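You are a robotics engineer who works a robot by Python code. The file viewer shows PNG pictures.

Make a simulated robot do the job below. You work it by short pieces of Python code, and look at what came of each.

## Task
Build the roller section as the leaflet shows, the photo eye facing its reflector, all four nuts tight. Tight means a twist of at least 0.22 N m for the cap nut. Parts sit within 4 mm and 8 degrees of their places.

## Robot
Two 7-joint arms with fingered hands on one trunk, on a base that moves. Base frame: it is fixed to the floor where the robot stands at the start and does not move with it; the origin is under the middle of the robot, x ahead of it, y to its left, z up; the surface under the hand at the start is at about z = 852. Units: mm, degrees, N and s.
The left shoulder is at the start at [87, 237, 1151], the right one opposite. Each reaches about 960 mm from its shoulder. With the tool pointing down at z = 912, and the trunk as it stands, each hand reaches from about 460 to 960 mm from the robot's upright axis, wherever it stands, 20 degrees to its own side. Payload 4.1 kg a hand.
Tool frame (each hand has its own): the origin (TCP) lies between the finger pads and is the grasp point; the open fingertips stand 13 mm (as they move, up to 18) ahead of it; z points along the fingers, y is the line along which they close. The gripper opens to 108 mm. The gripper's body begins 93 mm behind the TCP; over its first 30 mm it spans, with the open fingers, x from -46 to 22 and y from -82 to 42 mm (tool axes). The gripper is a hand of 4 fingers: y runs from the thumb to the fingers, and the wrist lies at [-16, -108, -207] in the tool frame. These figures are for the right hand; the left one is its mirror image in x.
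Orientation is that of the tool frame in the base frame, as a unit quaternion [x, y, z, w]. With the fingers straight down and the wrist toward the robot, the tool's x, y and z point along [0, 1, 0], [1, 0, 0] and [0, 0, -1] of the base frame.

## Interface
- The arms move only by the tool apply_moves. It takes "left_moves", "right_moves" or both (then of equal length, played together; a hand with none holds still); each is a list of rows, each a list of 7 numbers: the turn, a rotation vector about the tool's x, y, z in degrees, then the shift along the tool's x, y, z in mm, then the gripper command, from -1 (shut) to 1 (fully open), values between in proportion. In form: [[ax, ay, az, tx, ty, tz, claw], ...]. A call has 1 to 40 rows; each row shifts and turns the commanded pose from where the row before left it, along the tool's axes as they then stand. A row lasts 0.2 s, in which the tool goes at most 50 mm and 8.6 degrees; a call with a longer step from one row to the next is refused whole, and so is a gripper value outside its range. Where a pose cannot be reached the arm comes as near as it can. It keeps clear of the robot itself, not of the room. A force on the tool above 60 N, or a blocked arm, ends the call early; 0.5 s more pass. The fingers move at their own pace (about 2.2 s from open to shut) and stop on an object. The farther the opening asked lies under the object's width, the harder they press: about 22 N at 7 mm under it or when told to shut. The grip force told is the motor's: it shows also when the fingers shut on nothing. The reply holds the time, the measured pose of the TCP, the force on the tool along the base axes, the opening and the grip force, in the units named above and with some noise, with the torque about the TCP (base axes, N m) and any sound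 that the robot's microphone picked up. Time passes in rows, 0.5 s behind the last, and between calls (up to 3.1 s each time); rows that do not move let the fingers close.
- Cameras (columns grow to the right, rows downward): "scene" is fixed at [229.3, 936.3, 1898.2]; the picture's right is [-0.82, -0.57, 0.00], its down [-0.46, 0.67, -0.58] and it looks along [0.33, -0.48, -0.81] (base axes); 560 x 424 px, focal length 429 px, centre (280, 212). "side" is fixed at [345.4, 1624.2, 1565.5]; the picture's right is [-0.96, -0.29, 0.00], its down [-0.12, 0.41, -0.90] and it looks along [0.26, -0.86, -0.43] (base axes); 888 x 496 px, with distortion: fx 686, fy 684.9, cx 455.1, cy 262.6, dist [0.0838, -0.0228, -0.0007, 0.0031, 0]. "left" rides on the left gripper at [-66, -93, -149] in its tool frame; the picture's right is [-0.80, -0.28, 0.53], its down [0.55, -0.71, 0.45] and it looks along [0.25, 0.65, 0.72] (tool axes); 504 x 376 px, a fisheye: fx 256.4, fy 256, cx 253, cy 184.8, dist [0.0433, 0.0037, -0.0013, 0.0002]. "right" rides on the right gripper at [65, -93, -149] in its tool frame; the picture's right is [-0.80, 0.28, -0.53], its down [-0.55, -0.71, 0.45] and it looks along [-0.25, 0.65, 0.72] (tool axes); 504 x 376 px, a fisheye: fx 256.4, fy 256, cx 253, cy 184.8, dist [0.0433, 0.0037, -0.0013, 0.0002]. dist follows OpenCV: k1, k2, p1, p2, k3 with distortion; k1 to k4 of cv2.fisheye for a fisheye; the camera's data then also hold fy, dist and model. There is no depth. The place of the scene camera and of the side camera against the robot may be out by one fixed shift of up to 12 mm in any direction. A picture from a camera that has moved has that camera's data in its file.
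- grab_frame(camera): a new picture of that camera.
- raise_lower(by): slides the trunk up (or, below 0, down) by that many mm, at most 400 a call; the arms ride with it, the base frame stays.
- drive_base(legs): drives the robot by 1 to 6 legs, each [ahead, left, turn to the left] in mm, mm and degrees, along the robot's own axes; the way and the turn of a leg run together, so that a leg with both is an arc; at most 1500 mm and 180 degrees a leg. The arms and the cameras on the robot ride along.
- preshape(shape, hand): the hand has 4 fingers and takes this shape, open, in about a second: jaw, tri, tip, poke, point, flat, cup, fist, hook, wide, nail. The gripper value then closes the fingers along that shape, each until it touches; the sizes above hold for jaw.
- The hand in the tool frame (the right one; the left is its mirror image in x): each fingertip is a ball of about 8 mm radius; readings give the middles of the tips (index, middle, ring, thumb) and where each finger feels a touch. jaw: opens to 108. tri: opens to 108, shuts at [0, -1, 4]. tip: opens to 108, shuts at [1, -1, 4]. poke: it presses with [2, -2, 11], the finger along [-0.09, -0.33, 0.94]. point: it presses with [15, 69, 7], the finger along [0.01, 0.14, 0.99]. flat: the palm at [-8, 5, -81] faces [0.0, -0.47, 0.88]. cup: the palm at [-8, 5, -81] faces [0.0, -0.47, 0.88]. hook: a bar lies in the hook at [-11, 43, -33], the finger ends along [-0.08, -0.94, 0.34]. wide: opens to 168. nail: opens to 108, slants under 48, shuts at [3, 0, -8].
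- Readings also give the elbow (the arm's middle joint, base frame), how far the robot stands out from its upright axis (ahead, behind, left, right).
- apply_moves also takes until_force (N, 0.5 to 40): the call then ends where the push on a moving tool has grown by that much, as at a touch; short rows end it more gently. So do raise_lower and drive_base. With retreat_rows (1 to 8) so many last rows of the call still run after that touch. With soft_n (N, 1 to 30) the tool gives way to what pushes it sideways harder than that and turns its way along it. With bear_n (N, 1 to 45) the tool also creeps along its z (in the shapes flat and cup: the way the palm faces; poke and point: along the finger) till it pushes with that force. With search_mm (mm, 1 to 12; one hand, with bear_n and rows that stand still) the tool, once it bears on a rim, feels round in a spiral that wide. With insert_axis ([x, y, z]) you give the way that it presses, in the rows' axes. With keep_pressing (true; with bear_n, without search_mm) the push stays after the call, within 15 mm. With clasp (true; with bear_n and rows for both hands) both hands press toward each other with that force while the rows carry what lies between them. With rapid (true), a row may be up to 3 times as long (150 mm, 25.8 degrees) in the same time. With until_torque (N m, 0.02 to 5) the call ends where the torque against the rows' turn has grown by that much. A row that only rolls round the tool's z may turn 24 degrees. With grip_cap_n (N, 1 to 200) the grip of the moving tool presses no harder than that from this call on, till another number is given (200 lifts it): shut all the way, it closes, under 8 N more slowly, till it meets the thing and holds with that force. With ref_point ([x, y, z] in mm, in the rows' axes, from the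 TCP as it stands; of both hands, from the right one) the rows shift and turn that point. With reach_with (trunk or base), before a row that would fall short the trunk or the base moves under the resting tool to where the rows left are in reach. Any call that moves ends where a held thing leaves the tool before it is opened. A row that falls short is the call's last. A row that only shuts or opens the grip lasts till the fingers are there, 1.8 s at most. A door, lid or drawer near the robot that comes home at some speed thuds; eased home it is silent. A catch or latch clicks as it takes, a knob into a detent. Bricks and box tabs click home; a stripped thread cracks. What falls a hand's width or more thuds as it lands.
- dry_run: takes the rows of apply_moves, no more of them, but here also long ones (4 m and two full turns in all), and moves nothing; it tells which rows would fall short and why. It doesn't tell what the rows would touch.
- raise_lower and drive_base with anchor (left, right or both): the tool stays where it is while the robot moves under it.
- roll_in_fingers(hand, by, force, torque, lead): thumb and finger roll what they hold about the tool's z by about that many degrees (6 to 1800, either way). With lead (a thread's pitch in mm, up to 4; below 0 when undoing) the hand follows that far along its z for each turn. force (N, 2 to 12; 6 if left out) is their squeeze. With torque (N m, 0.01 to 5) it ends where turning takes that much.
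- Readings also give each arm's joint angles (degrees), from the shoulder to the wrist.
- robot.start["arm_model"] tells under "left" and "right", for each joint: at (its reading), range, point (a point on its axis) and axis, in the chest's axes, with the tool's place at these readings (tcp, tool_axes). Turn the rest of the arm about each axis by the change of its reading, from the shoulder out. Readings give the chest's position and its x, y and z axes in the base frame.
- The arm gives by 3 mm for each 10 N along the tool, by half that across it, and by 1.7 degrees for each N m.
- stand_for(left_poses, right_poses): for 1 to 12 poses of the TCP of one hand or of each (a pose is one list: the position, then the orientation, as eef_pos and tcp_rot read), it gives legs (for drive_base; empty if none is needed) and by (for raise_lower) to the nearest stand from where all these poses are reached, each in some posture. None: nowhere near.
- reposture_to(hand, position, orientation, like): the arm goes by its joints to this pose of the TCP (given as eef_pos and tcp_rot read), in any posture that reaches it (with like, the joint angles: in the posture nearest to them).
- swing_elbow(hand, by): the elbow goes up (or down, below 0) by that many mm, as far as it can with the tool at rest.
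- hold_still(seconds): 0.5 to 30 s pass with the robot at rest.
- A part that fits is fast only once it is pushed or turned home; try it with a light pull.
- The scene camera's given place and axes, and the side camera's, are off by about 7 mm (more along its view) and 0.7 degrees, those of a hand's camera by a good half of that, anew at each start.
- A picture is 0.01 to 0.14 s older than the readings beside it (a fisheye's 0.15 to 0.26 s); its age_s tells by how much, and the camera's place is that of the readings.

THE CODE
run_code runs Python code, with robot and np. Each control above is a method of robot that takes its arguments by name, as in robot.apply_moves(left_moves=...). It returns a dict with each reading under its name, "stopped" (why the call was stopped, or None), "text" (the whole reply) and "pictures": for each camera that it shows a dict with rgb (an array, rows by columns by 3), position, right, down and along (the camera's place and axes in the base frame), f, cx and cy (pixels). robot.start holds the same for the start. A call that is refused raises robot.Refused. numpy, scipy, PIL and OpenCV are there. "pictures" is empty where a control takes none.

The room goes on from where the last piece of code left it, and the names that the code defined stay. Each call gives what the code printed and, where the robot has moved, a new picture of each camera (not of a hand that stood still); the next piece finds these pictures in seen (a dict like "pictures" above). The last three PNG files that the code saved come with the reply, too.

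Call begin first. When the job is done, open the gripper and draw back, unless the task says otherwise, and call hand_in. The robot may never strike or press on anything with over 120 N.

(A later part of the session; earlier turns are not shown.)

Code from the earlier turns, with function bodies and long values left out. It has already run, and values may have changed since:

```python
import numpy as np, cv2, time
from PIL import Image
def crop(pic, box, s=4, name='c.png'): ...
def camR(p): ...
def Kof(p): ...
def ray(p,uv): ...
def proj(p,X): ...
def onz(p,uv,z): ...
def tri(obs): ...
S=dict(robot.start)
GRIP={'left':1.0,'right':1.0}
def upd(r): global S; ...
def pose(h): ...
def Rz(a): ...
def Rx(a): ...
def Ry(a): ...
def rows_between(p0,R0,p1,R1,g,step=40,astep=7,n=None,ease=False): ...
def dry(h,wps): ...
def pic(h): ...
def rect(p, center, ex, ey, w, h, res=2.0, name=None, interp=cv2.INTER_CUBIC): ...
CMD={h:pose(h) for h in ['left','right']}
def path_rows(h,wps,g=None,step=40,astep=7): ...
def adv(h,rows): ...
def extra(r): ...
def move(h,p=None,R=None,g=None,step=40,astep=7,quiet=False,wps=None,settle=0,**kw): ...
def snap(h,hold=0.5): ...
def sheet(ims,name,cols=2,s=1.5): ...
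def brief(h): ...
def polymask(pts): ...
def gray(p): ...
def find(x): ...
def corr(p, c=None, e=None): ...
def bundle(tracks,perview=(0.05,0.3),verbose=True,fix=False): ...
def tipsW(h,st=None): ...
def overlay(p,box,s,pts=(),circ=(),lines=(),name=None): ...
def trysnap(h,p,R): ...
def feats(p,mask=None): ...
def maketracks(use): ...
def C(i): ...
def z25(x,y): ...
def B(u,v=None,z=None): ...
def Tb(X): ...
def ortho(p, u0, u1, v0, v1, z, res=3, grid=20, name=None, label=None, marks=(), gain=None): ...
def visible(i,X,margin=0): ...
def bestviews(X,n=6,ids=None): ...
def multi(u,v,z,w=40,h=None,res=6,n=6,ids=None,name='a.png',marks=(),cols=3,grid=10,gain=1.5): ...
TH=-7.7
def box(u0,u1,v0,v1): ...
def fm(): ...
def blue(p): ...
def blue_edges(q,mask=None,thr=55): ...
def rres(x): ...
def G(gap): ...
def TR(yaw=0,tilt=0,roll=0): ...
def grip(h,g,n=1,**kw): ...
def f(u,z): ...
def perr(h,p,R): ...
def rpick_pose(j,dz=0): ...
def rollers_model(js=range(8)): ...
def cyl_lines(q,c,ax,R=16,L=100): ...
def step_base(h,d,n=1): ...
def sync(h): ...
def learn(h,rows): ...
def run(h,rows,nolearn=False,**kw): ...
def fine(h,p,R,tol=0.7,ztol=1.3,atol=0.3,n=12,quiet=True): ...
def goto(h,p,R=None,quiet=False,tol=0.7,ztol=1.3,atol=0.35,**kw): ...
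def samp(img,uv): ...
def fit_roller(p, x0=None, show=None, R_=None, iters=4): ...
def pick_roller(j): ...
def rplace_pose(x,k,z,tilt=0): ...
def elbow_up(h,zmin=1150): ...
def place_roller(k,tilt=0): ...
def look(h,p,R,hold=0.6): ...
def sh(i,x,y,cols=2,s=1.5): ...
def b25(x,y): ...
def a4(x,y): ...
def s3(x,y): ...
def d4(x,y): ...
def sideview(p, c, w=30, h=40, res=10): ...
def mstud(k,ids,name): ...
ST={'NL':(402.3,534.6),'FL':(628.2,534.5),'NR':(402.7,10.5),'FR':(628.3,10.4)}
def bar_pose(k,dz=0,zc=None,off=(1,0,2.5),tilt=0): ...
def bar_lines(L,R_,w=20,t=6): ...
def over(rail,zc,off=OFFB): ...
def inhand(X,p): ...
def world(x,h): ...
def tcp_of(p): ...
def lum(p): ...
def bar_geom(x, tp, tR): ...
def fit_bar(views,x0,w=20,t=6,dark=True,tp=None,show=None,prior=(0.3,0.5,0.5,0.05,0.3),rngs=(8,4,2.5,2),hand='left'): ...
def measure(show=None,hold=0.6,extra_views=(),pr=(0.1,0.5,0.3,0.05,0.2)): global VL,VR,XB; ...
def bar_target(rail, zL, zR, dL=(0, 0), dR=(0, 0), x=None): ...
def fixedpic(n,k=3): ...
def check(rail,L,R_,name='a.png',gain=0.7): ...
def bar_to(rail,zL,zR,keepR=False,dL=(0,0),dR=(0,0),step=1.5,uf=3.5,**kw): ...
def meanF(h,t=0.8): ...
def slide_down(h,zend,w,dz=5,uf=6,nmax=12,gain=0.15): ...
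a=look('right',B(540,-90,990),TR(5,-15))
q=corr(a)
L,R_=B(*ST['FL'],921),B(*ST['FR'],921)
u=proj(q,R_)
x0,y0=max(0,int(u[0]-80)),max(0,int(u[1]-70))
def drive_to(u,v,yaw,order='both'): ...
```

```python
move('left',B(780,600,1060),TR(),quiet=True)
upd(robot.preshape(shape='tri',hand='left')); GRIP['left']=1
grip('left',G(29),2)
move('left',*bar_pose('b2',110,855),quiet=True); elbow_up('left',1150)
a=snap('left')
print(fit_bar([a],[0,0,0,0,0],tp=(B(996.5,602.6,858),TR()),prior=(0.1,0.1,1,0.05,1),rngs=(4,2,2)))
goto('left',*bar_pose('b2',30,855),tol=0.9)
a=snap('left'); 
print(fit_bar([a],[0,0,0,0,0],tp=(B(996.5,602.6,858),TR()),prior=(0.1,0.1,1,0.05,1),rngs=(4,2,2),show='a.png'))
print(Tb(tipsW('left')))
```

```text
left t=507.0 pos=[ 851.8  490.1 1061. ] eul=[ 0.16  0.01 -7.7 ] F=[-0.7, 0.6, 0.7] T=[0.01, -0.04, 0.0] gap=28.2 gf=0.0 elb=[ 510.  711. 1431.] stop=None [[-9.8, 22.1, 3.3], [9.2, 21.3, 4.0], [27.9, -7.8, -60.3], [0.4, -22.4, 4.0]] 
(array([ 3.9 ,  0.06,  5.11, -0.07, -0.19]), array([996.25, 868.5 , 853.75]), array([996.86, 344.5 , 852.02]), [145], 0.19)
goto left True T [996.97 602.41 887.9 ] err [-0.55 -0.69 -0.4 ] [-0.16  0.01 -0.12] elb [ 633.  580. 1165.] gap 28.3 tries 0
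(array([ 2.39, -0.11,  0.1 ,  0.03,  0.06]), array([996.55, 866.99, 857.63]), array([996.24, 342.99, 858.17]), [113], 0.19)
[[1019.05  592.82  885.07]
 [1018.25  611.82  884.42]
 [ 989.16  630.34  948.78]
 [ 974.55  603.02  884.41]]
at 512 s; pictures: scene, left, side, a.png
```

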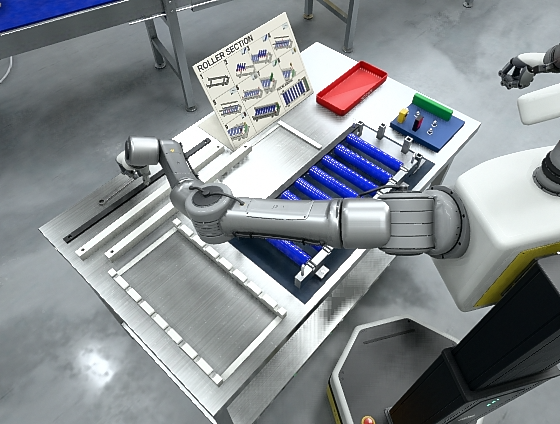

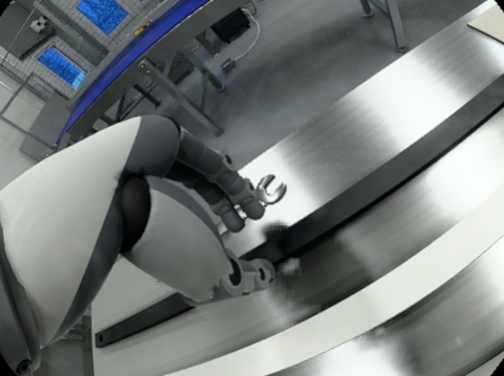

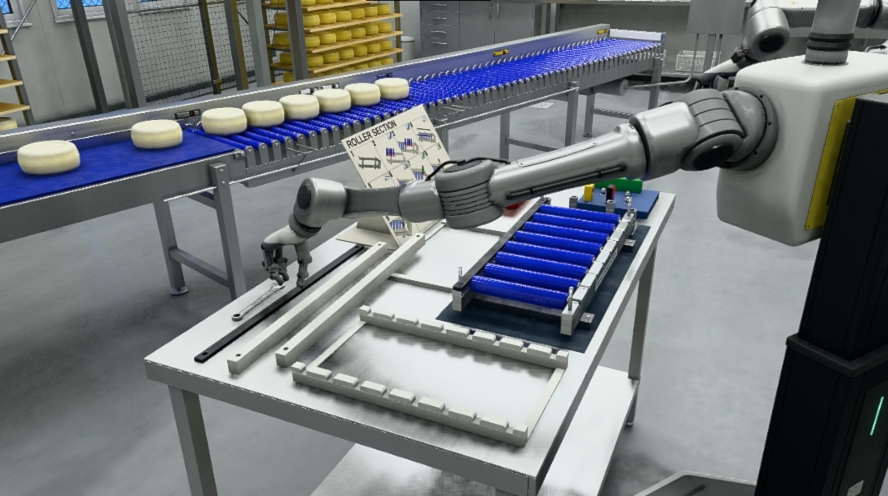

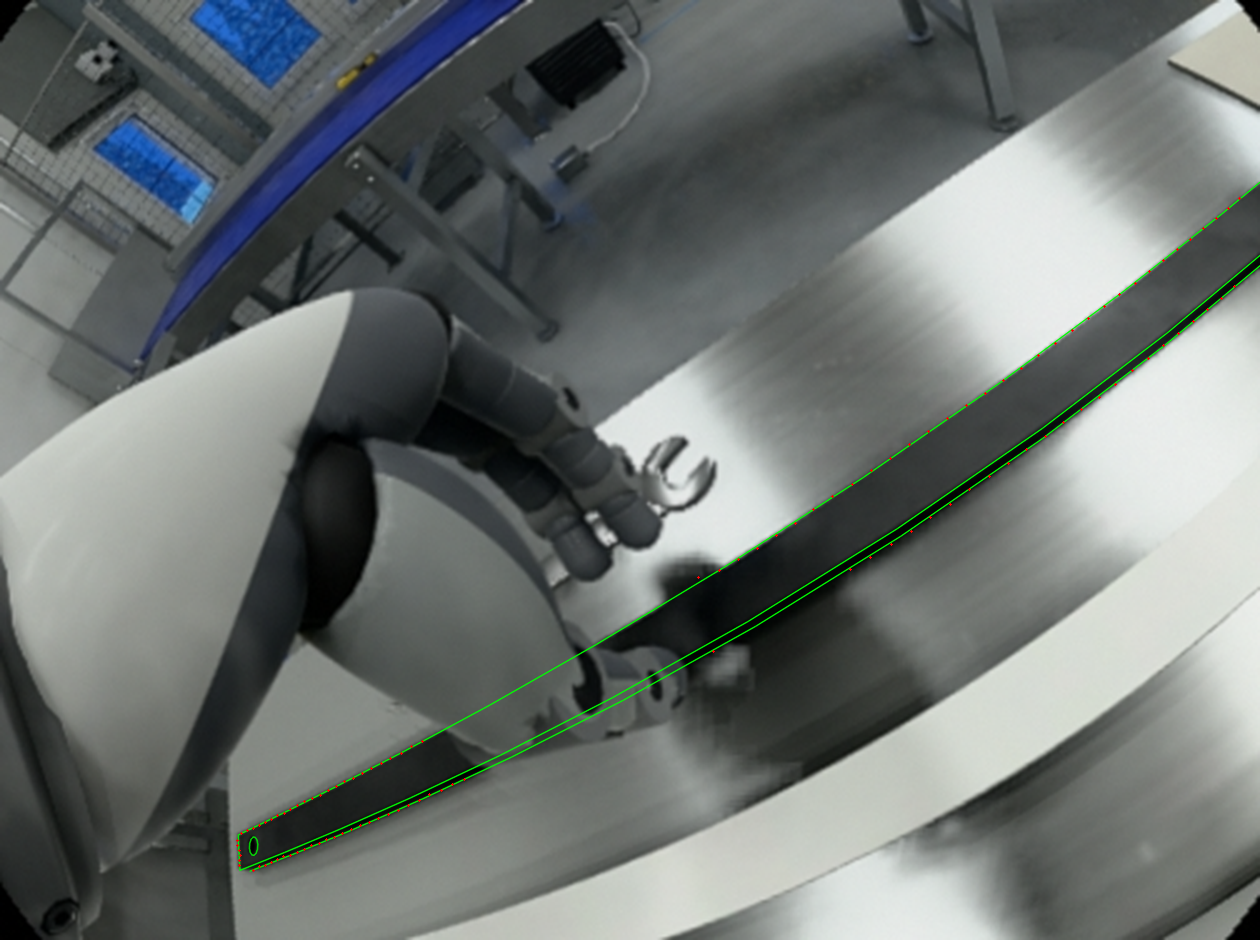

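```python
R=TR(0,0); c=B(996.4,603.2,0)
goto('left',c+[0,0,873],R,tol=0.8)
r=run('left',path_rows('left',[(c+[0,0,860],R)],step=1.2),until_force=2.5); print(brief('left'),S.get('left_touch'))
print(meanF('left'),Tb(tipsW('left')))
```

```text
goto left True T [995.84 603.37 873.9 ] err [ 0.54 -0.24 -0.9 ] [-0.16  0.01  0.  ] elb [ 631.  576. 1160.] gap 28.3 tries 0
left t=515.8 pos=[1066.6  464.4  863.8] eul=[ 0.24  0.1  -7.7 ] F=[-0.6, 0.1, 1.8] T=[-0.04, 0.05, 0.01] gap=28.3 gf=0.2 elb=[ 637.  568. 1154.] stop=stopped in row 11 (left hand): the force on the tool changed by as much as was asked; the commanded pose now lies on the row's line, as far along as the tool got [None, None, None, [-1.7, -26.7, 12.7]]
[-0.36 -0.06  1.13] [[1017.16  593.37  860.17]
 [1016.36  612.37  859.52]
 [ 987.27  630.89  923.88]
 [ 972.66  603.58  859.51]]
at 517 s; pictures: scene, left, side
```

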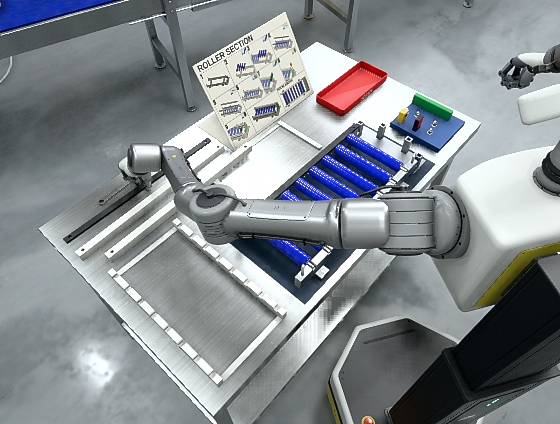

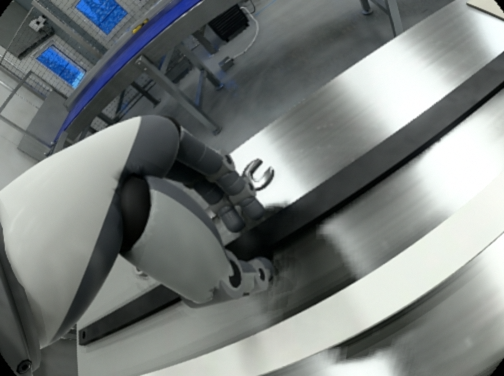

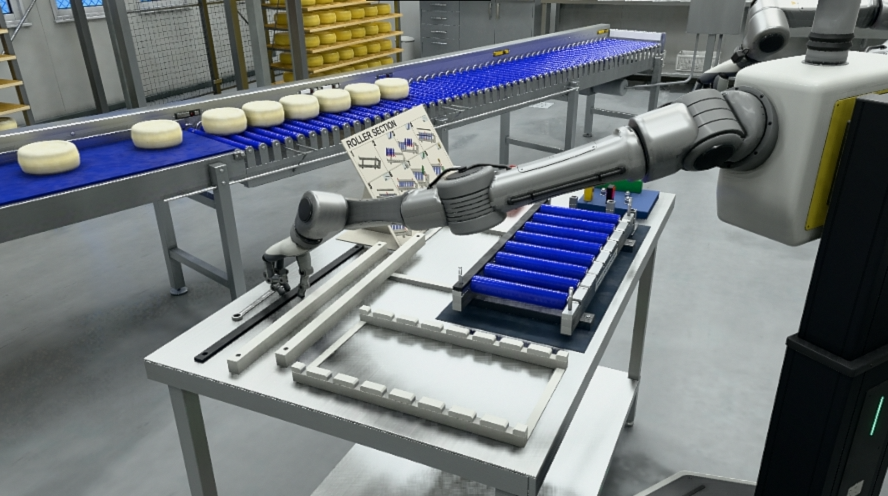

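```python
r=grip('left',-1,2,grip_cap_n=14); print(S.get('left_touch'))
sync('left')
r=move('left',CMD['left'][0]+[0,0,15],step=3,settle=3); print(S['left_mean force'],S['left_fingertips'],S.get('left_touch'))
a=snap('left'); print(fit_bar([a],[0,0,5.5,0,0],show='a.png'))
```

```text
left t=519.0 pos=[1066.3  464.2  863.5] eul=[ 0.16  0.01 -7.87] F=[0.4, -0.4, 1.6] T=[-0.01, -0.02, 0.01] gap=17.0 gf=14.1 elb=[ 636.  569. 1153.] stop=None [[-9.4, 13.9, 3.9], [9.7, 14.8, 3.3], [27.2, -4.7, -71.3], [0.5, -15.4, 2.0]] 
[[-9.5, 9.0, 3.8], [10.0, 8.7, 4.1], None, [0.7, -11.2, 3.4]]
left t=521.1 pos=[1067.8  464.7  876.6] eul=[ 0.16  0.01 -7.7 ] F=[0.1, 0.1, -1.1] T=[-0.03, 0.03, 0.03] gap=16.6 gf=14.0 elb=[ 634.  576. 1162.] stop=None 
[-0.02, 0.1, -1.36] [[-9.4, 13.9, 3.9], [10.0, 13.6, 4.1], [27.2, -4.7, -71.3], [0.5, -15.4, 2.0]] [[-9.2, 8.2, 4.5], [8.6, 9.5, 3.9], None, [-0.1, -11.4, 5.3]]
(array([-9.5 , -1.74,  4.57,  0.14,  0.95]), array([994.86, 856.34, 868.22]), array([993.75, 332.39, 875.32]), [108], 0.12)
at 522 s; pictures: scene, left, side, a.png
```

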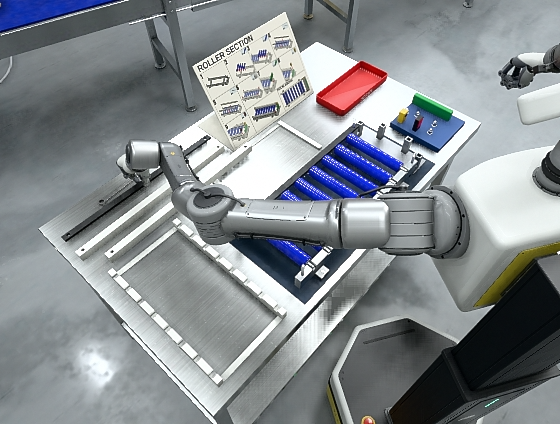

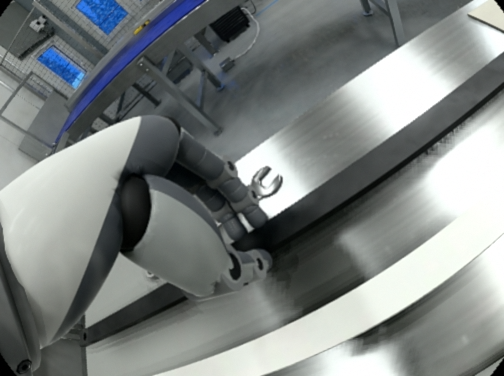

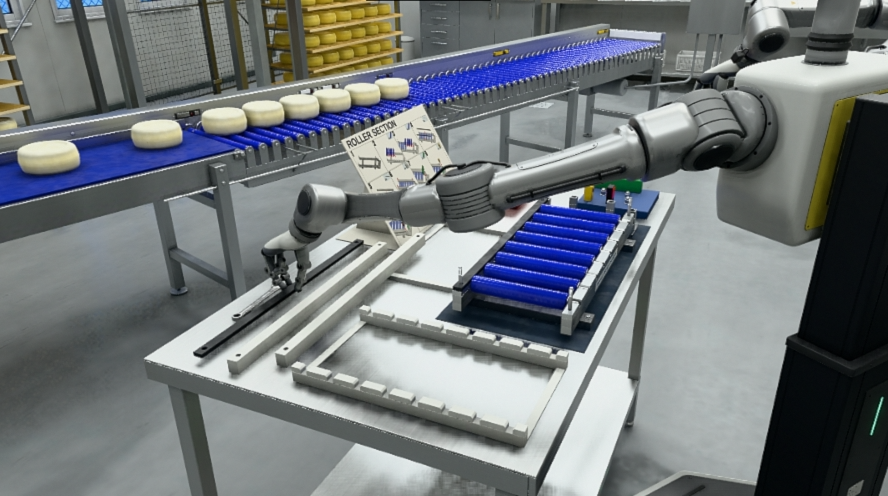

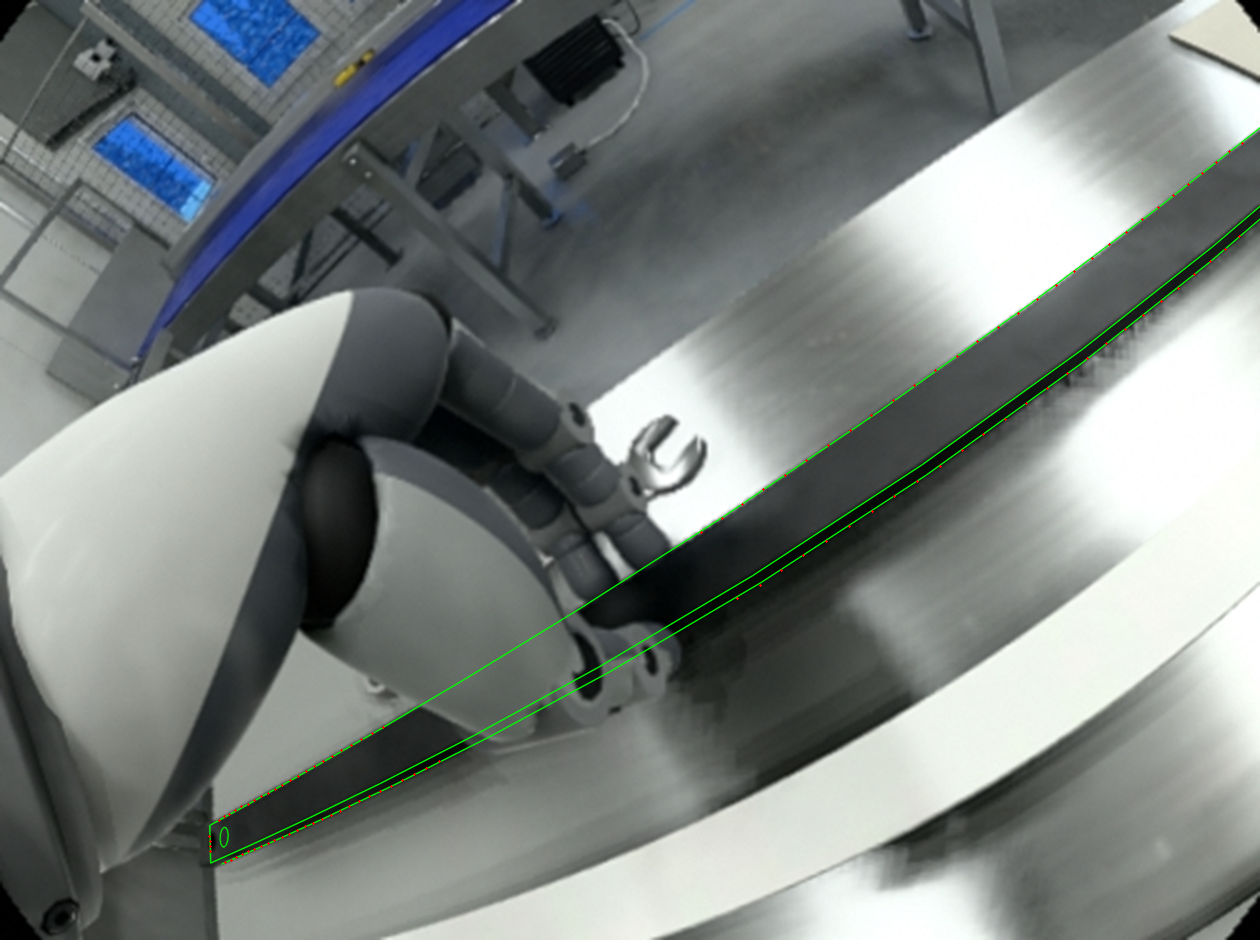

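```python
upd(robot.hold_still(seconds=3)); a=snap('left'); print(fit_bar([a],[0,-1.5,5,0,0.5],prior=(2,0.5,0.5,0.05,0.3)))
move('left',wps=[(B(996,650,885),None),(B(990,650,1010),None),(B(750,620,1020),None)],step=15,settle=2)
a=snap('left'); print(fit_bar([a],[0,-1.5,5,0,0.5],prior=(2,0.5,0.5,0.05,0.3)),S['left_fingertips'],S.get('left_touch'))
```

```text
(array([-0.05, -1.52,  5.22,  0.53,  1.57]), array([996.86, 865.73, 864.76]), array([992.19, 341.91, 877.54]), [112], 0.19)
left t=527.3 pos=[1072.7  511.2  925.1] eul=[ 0.24  0.1  -7.7 ] F=[-1.1, -0.9, 0.2] T=[0.01, -0.01, 0.0] gap=1.1 gf=0.3 elb=[ 634.  602. 1190.] stop=stopped in row 9 (left hand): the held thing left the tool; the commanded pose is now the measured one stopped in row 9 (left hand): the held thing left the tool; the commanded pose is now the measured one
(array([ 0.  , -3.9 ,  5.13,  1.49, -0.57]), array([998.89, 912.37, 924.3 ]), array([984.03, 388.63, 917.59]), [11], 0.24) [[-10.3, 5.1, 3.5], [9.7, 1.8, 1.7], [27.0, -8.4, -62.4], [-2.7, -2.9, 2.1]] [[-8.4, 9.8, 3.4], [9.6, 9.4, 4.4], None, [0.6, -11.2, 4.5]]
at 528 s; pictures: scene, left, side
```

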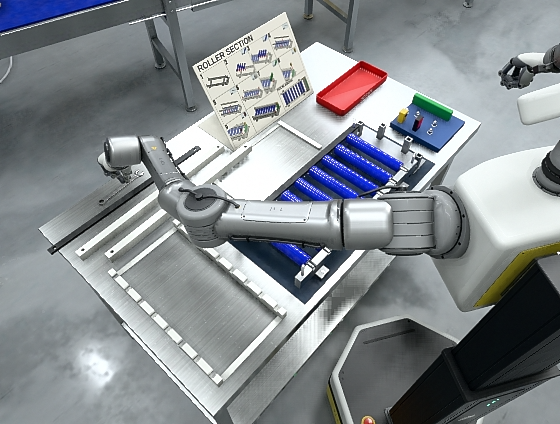

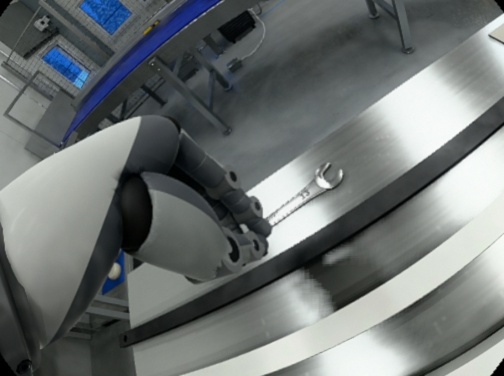

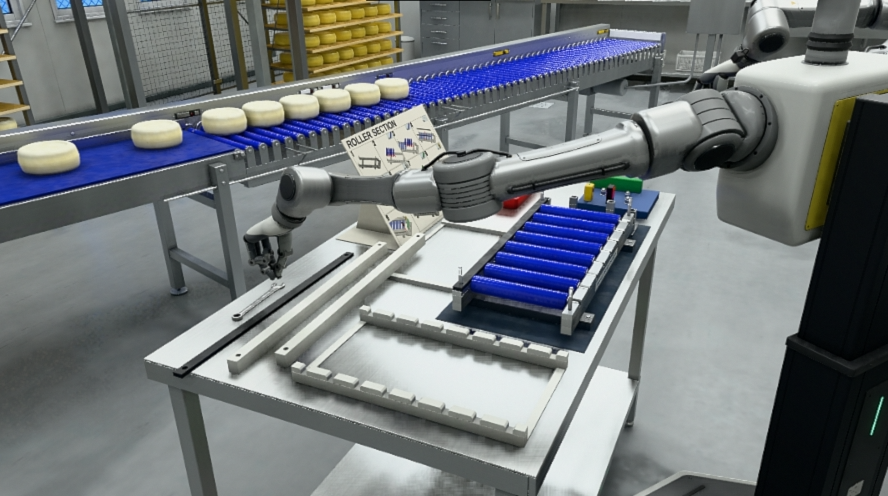

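```python
move('left',CMD['left'][0]+[0,0,100],quiet=True)
upd(robot.preshape(shape='nail',hand='left')); GRIP['left']=1
grip('left',G(31),2); print(S['left_shape'])
v1=look('left',B(960,520,1030),TR(0,0))
v2=look('left',B(900,880,1030),TR(0,-10)) or look('left',B(900,800,1030),TR(0,-10))
v3=look('left',B(980,700,1000),TR(0,0))
sheet([ortho(corr(v),950,1040,340,960,857.5,2.5,gain=0.7) for v in (v1,v2,v3)],'a.png',1,1)
```

```text
left t=532.2 pos=[1072.6  510.7 1025.3] eul=[ 0.16  0.01 -7.7 ] F=[-0.5, 0.6, -0.3] T=[0.0, -0.01, 0.0] gap=30.9 gf=0.1 elb=[ 630.  622. 1236.] stop=None [[-0.8, 22.9, -8.3], [9.3, -3.9, -51.3], [27.5, -8.0, -59.9], [-0.4, -23.0, -9.0]] 
nail
98 elb [ 629.  616. 1238.]
99 elb [ 548.  727. 1322.]
100 elb [ 617.  638. 1246.]
at 540 s; pictures: scene, left, side, a.png
```

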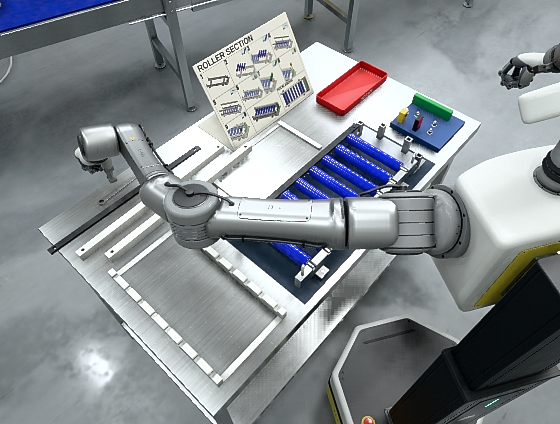

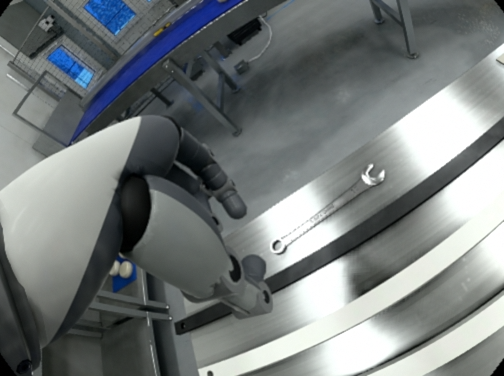

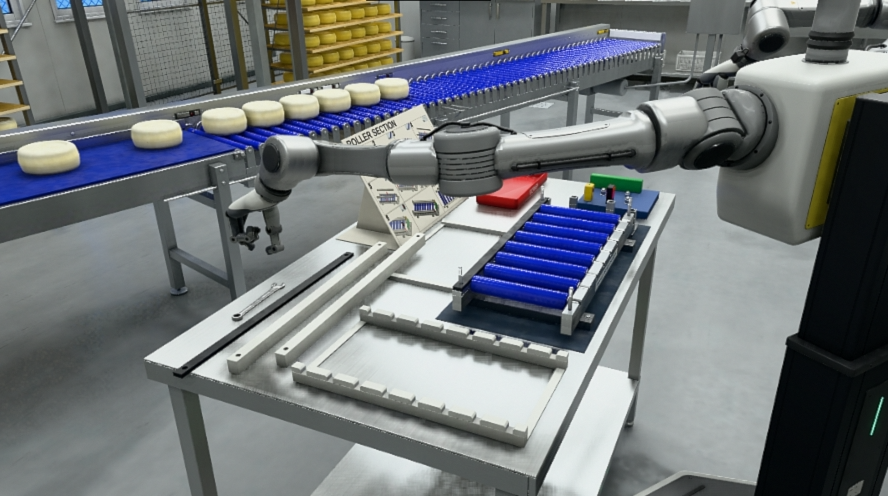

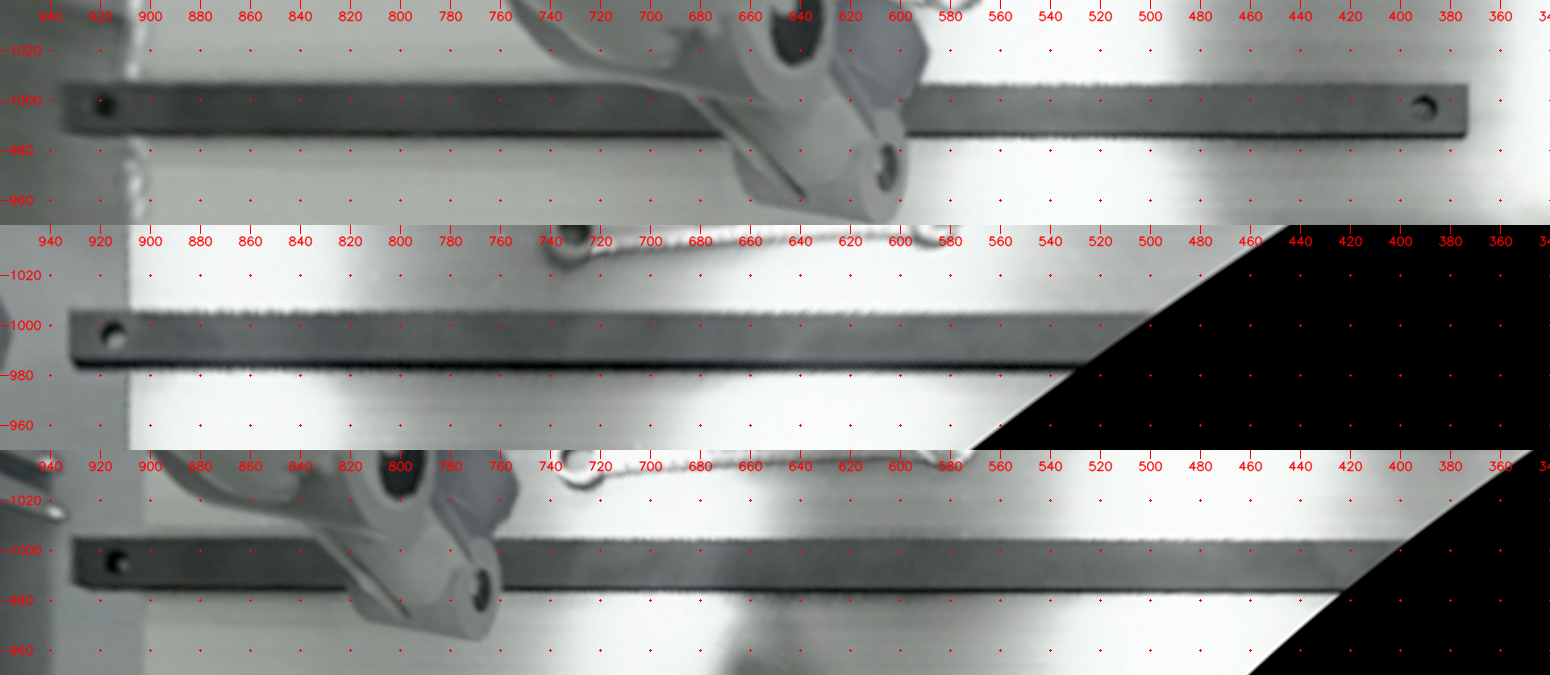

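```python
R=TR(0,0); c=B(995.3,653.0,0)
move('left',c+[0,0,920],R,quiet=True); elbow_up('left',1150)
goto('left',c+[0,0,875],R,tol=0.8)
a=snap('left'); print(fit_bar([a],[0,0,0,0,0],tp=(B(995.5,652,857.5),TR()),prior=(1,0.1,1,0.05,1),rngs=(4,2,2)))
crop(fixedpic('side'),(220,220,330,330),10,'a.png')
r=run('left',path_rows('left',[(c+[0,0,845],R)],step=1.5),until_force=2.5); print(brief('left'),r.get('left_touch'))
print(meanF('left'),Tb(tipsW('left')),S['left_fingertips'])
crop(snap('left',0),(150,130,350,340),5,'b.png')
```

```text
goto left True T [995.28 653.04 874.4 ] err [ 0.02 -0.04  0.6 ] [0. 0. 0.] elb [ 635.  582. 1171.] gap 30.7 tries 2
(array([-0.2 ,  0.94,  2.05,  0.66,  1.  ]), array([999.45, 913.74, 850.87]), array([993.42, 389.85, 860.04]), [103], 0.2)
left t=548.4 pos=[1074.   514.6  851.3] eul=[-0.09  0.08 -7.7 ] F=[0.1, -0.4, 0.3] T=[-0.01, -0.04, -0.04] gap=31.2 gf=0.2 elb=[ 636.  563. 1154.] stop=stopped in row 19 (left hand): the force on the tool changed by as much as was asked; the commanded pose now lies on the row's line, as far along as the tool got [[-5.0, 20.3, 1.0], None, None, None]
[ 0.24 -0.23  1.2 ] [[1017.25  652.68  858.27]
 [ 990.91  662.65  902.59]
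 [ 986.82  680.86  911.17]
 [ 971.75  652.89  860.33]] [[-0.6, 22.5, -7.0], [9.3, -3.9, -51.3], [27.5, -8.0, -59.9], [-0.4, -23.0, -9.0]]
at 549 s; pictures: scene, left, side, a.png, b.png
```

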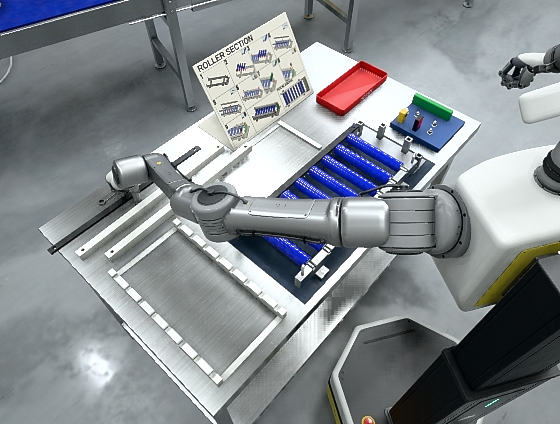

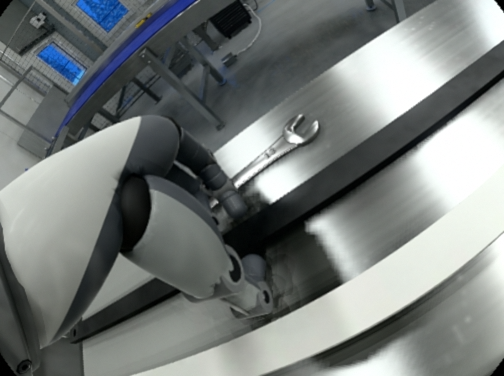

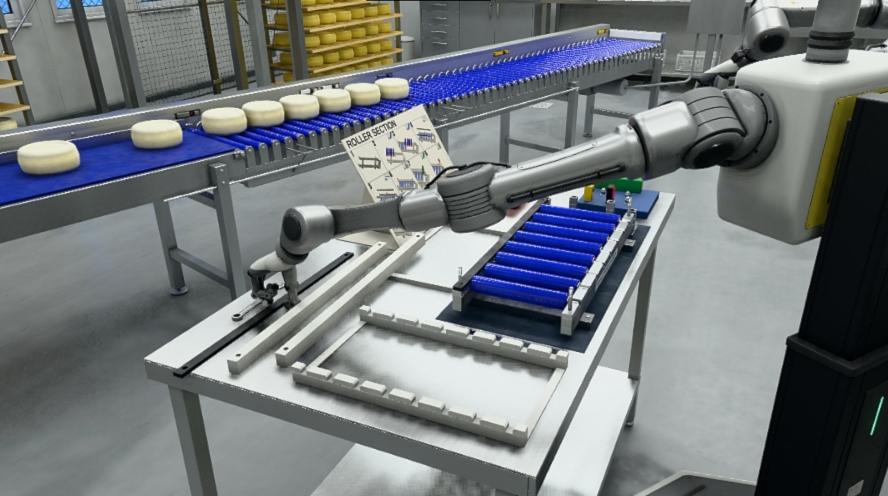

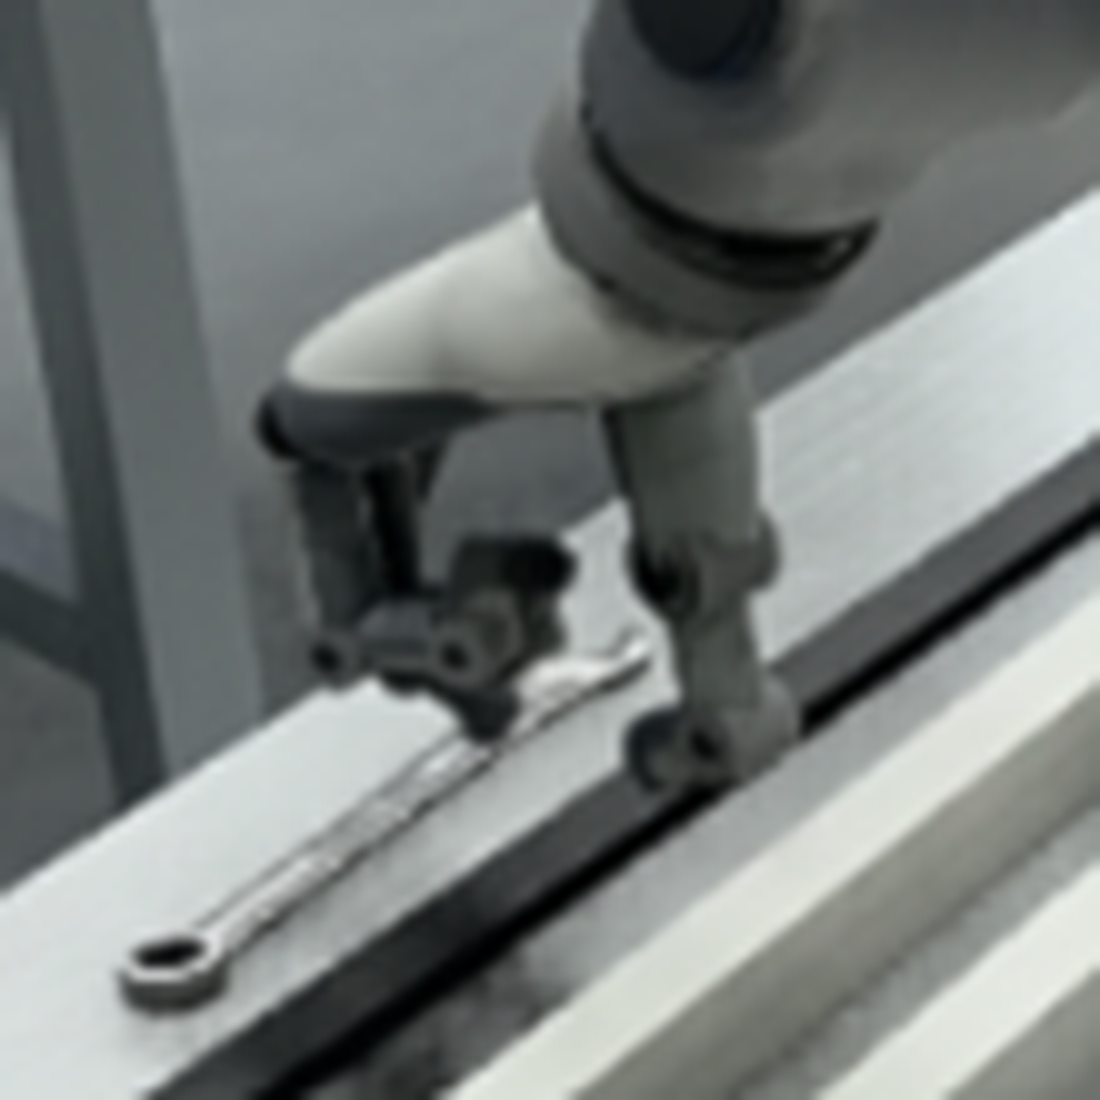

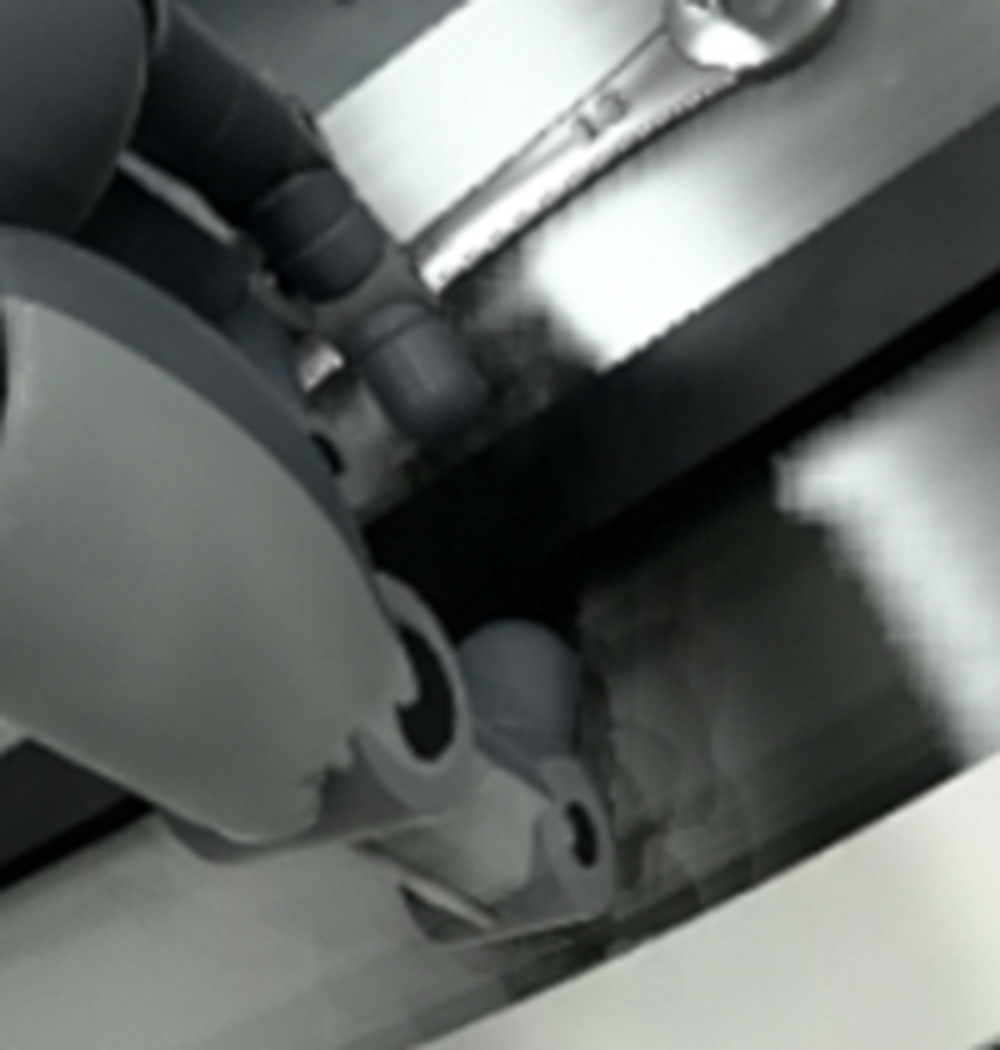

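```python
r=run('left',[[0,0,0,0,0,0,G(31)]]*3,bear_n=3); print(brief('left'),r.get('left_touch'))
r=run('left',[[0,0,0,0,0,0,-1]]*2,bear_n=3,grip_cap_n=7); print(brief('left'),r.get('left_touch'),S['left_fingertips'],extra(r))
r=move('left',CMD['left'][0]+[0,0,14],step=5,settle=3); print(S['left_mean force'],S['left_fingertips'],r.get('left_touch'))
for i in range(3):
    a=snap('left',0.5 if i==0 else 3); print(fit_bar([a],[-1,0,-6,0,0],prior=(2,0.5,0.3,0.05,0.1),rngs=(12,6,3,2),show='a.png'),S['left_fingertips'][::3])
```

```text
left t=550.1 pos=[1073.4  513.9  851.8] eul=[ 0.   0.  -7.7] F=[-0.2, -0.3, 1.7] T=[-0.04, -0.08, 0.02] gap=31.1 gf=0.0 elb=[ 633.  562. 1157.] stop=None [[-4.4, 20.4, 0.9], None, None, None]
left t=551.8 pos=[1073.7  513.2  850.8] eul=[-0.09  0.08 -7.7 ] F=[-0.5, 0.3, 1.4] T=[0.0, -0.03, 0.03] gap=17.4 gf=6.7 elb=[ 637.  561. 1157.] stop=None [[-3.1, 12.0, -6.4], None, None, [-0.9, -9.0, -8.6]] [[-2.1, 15.3, -7.8], [9.1, -3.6, -58.6], [26.7, -5.9, -66.9], [-0.7, -15.3, -9.1]] 
left t=553.5 pos=[1072.7  514.2  862.9] eul=[-0.17  0.15 -7.7 ] F=[0.1, 0.3, -2.8] T=[-0.04, 0.02, 0.0] gap=16.6 gf=7.1 elb=[ 638.  574. 1158.] stop=None 
[-0.04, 0.01, -1.41] [[-2.1, 15.3, -7.8], [8.6, -2.5, -62.0], [26.3, -3.8, -70.8], [-0.7, -15.3, -9.1]] [[-2.5, 10.7, -8.3], None, None, [-0.7, -8.7, -8.5]]
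(array([-1.  , -0.69, -8.76,  0.1 ,  2.27]), array([994.9 , 914.12, 862.25]), array([992.91, 390.5 , 882.03]), [102], 0.13) [[-2.1, 15.3, -7.8], [-0.7, -15.3, -9.1]]
(array([-1.  , -0.65, -8.74,  0.06,  1.67]), array([994.79, 914.21, 864.87]), array([993.1 , 390.41, 879.17]), [99], 0.18) [[-2.1, 15.3, -7.8], [-0.7, -15.3, -9.1]]
(array([-1.  , -0.71, -8.71,  0.13,  1.99]), array([995.06, 914.16, 863.35]), array([992.74, 390.45, 880.63]), [100], 0.18) [[-2.1, 15.3, -7.8], [-1.3, -16.0, -9.0]]
at 560 s; pictures: scene, left, side, a.png
```

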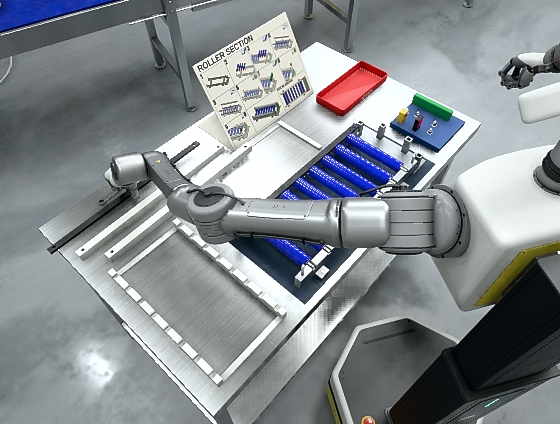

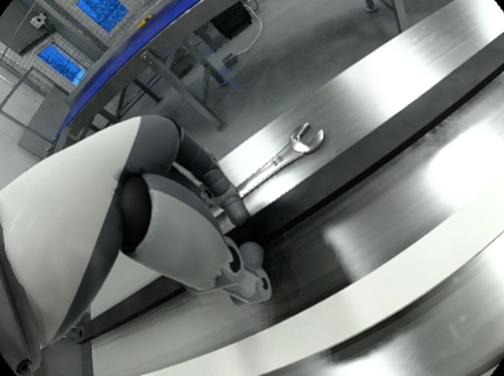

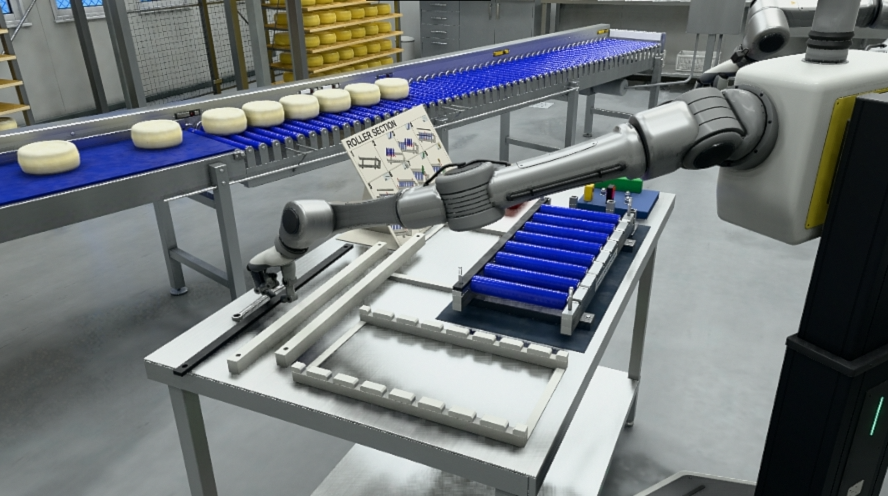

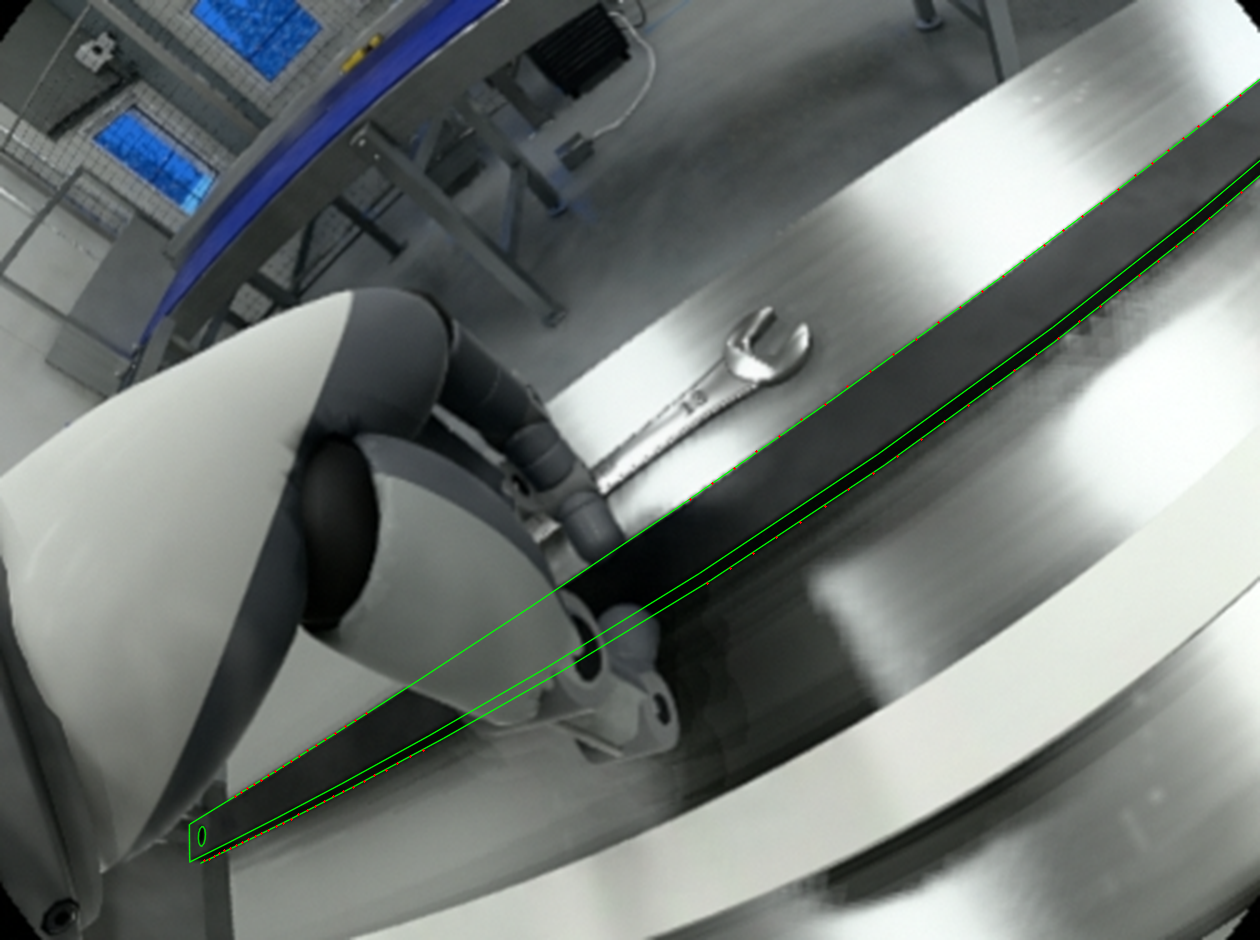

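```python
r=move('left',CMD['left'][0]+[0,0,58],step=6,quiet=True)
if not r['stopped']:
    r=move('left',B(752,744,921),step=9,settle=2)
a=snap('left'); print(fit_bar([a],[-1,-0.7,-8.7,0,2],prior=(2,0.5,0.3,0.05,0.1),rngs=(12,6,3,2)),S['left_fingertips'][::3])
```

```text
left t=569.9 pos=[843.9 635.7 921.2] eul=[-0.09  0.08 -7.7 ] F=[0.2, -0.2, -1.5] T=[0.01, 0.0, -0.02] gap=15.4 gf=7.3 elb=[ 424.  801. 1162.] stop=None 
(array([-1.  , -0.17, -3.83,  1.84, -2.66]), array([ 758.82, 1004.53,  937.01]), array([741.49, 481.38, 912.9 ]), [77], 0.19) [[-2.1, 14.9, -8.1], [-0.4, -16.1, -8.4]]
at 570 s; pictures: scene, left, side
```

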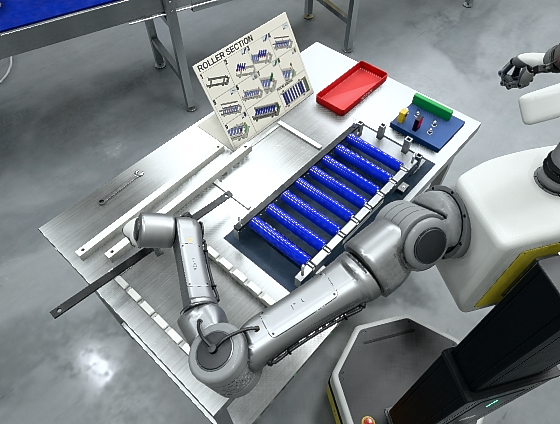

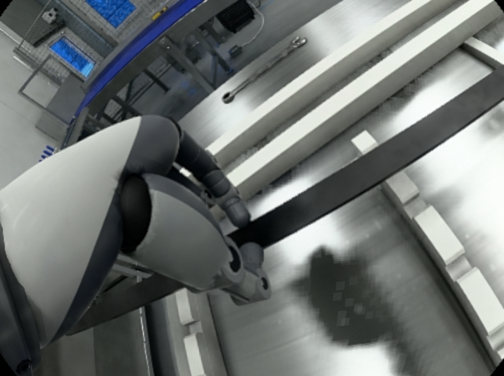

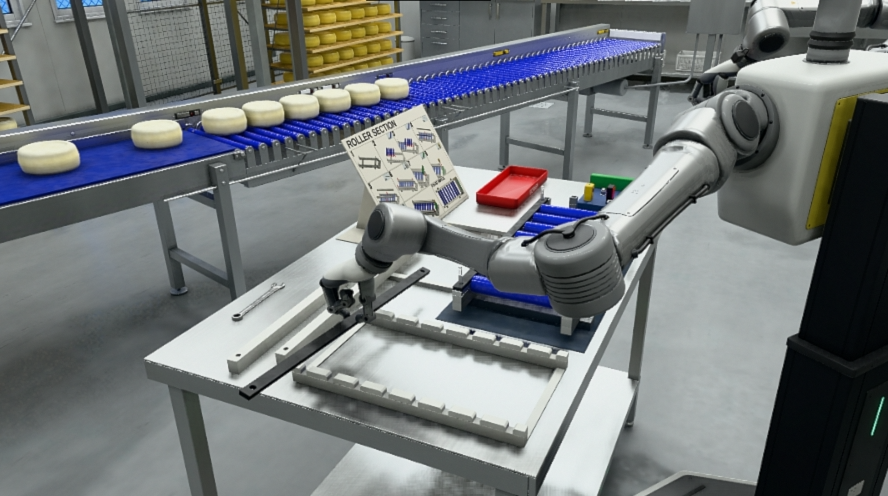

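```python
r=run('left',path_rows('left',[(B(752,744,868),None)],step=3),until_force=3); print(brief('left'),r.get('left_touch'))
print(meanF('left'))
a=snap('left'); print(fit_bar([a],[-1,-0.7,-8.7,0,0],prior=(2,0.5,0.3,0.05,0.1),rngs=(12,6,3,2),show='a.png'),S['left_fingertips'][::3])
```

```text
left t=573.7 pos=[842.8 636.1 887.7] eul=[-0.17  0.15 -7.7 ] F=[0.2, 0.6, -1.1] T=[0.03, 0.0, 0.01] gap=14.5 gf=6.9 elb=[ 423.  798. 1141.] stop=stopped in row 14 (left hand): the force on the tool changed by as much as was asked; the commanded pose now lies on the row's line, as far along as the tool got [[0.0, 10.0, -4.4], None, None, [3.1, -9.8, -0.9]]
[-0.05  0.1  -1.13]
(array([-1.  , -1.22, -6.12,  2.27, -0.74]), array([ 760.35, 1003.38,  895.4 ]), array([737.44, 479.92, 889.45]), [72], 0.16) [[-2.1, 14.9, -8.1], [-1.0, -15.5, -9.4]]
at 575 s; pictures: scene, left, side, a.png
```

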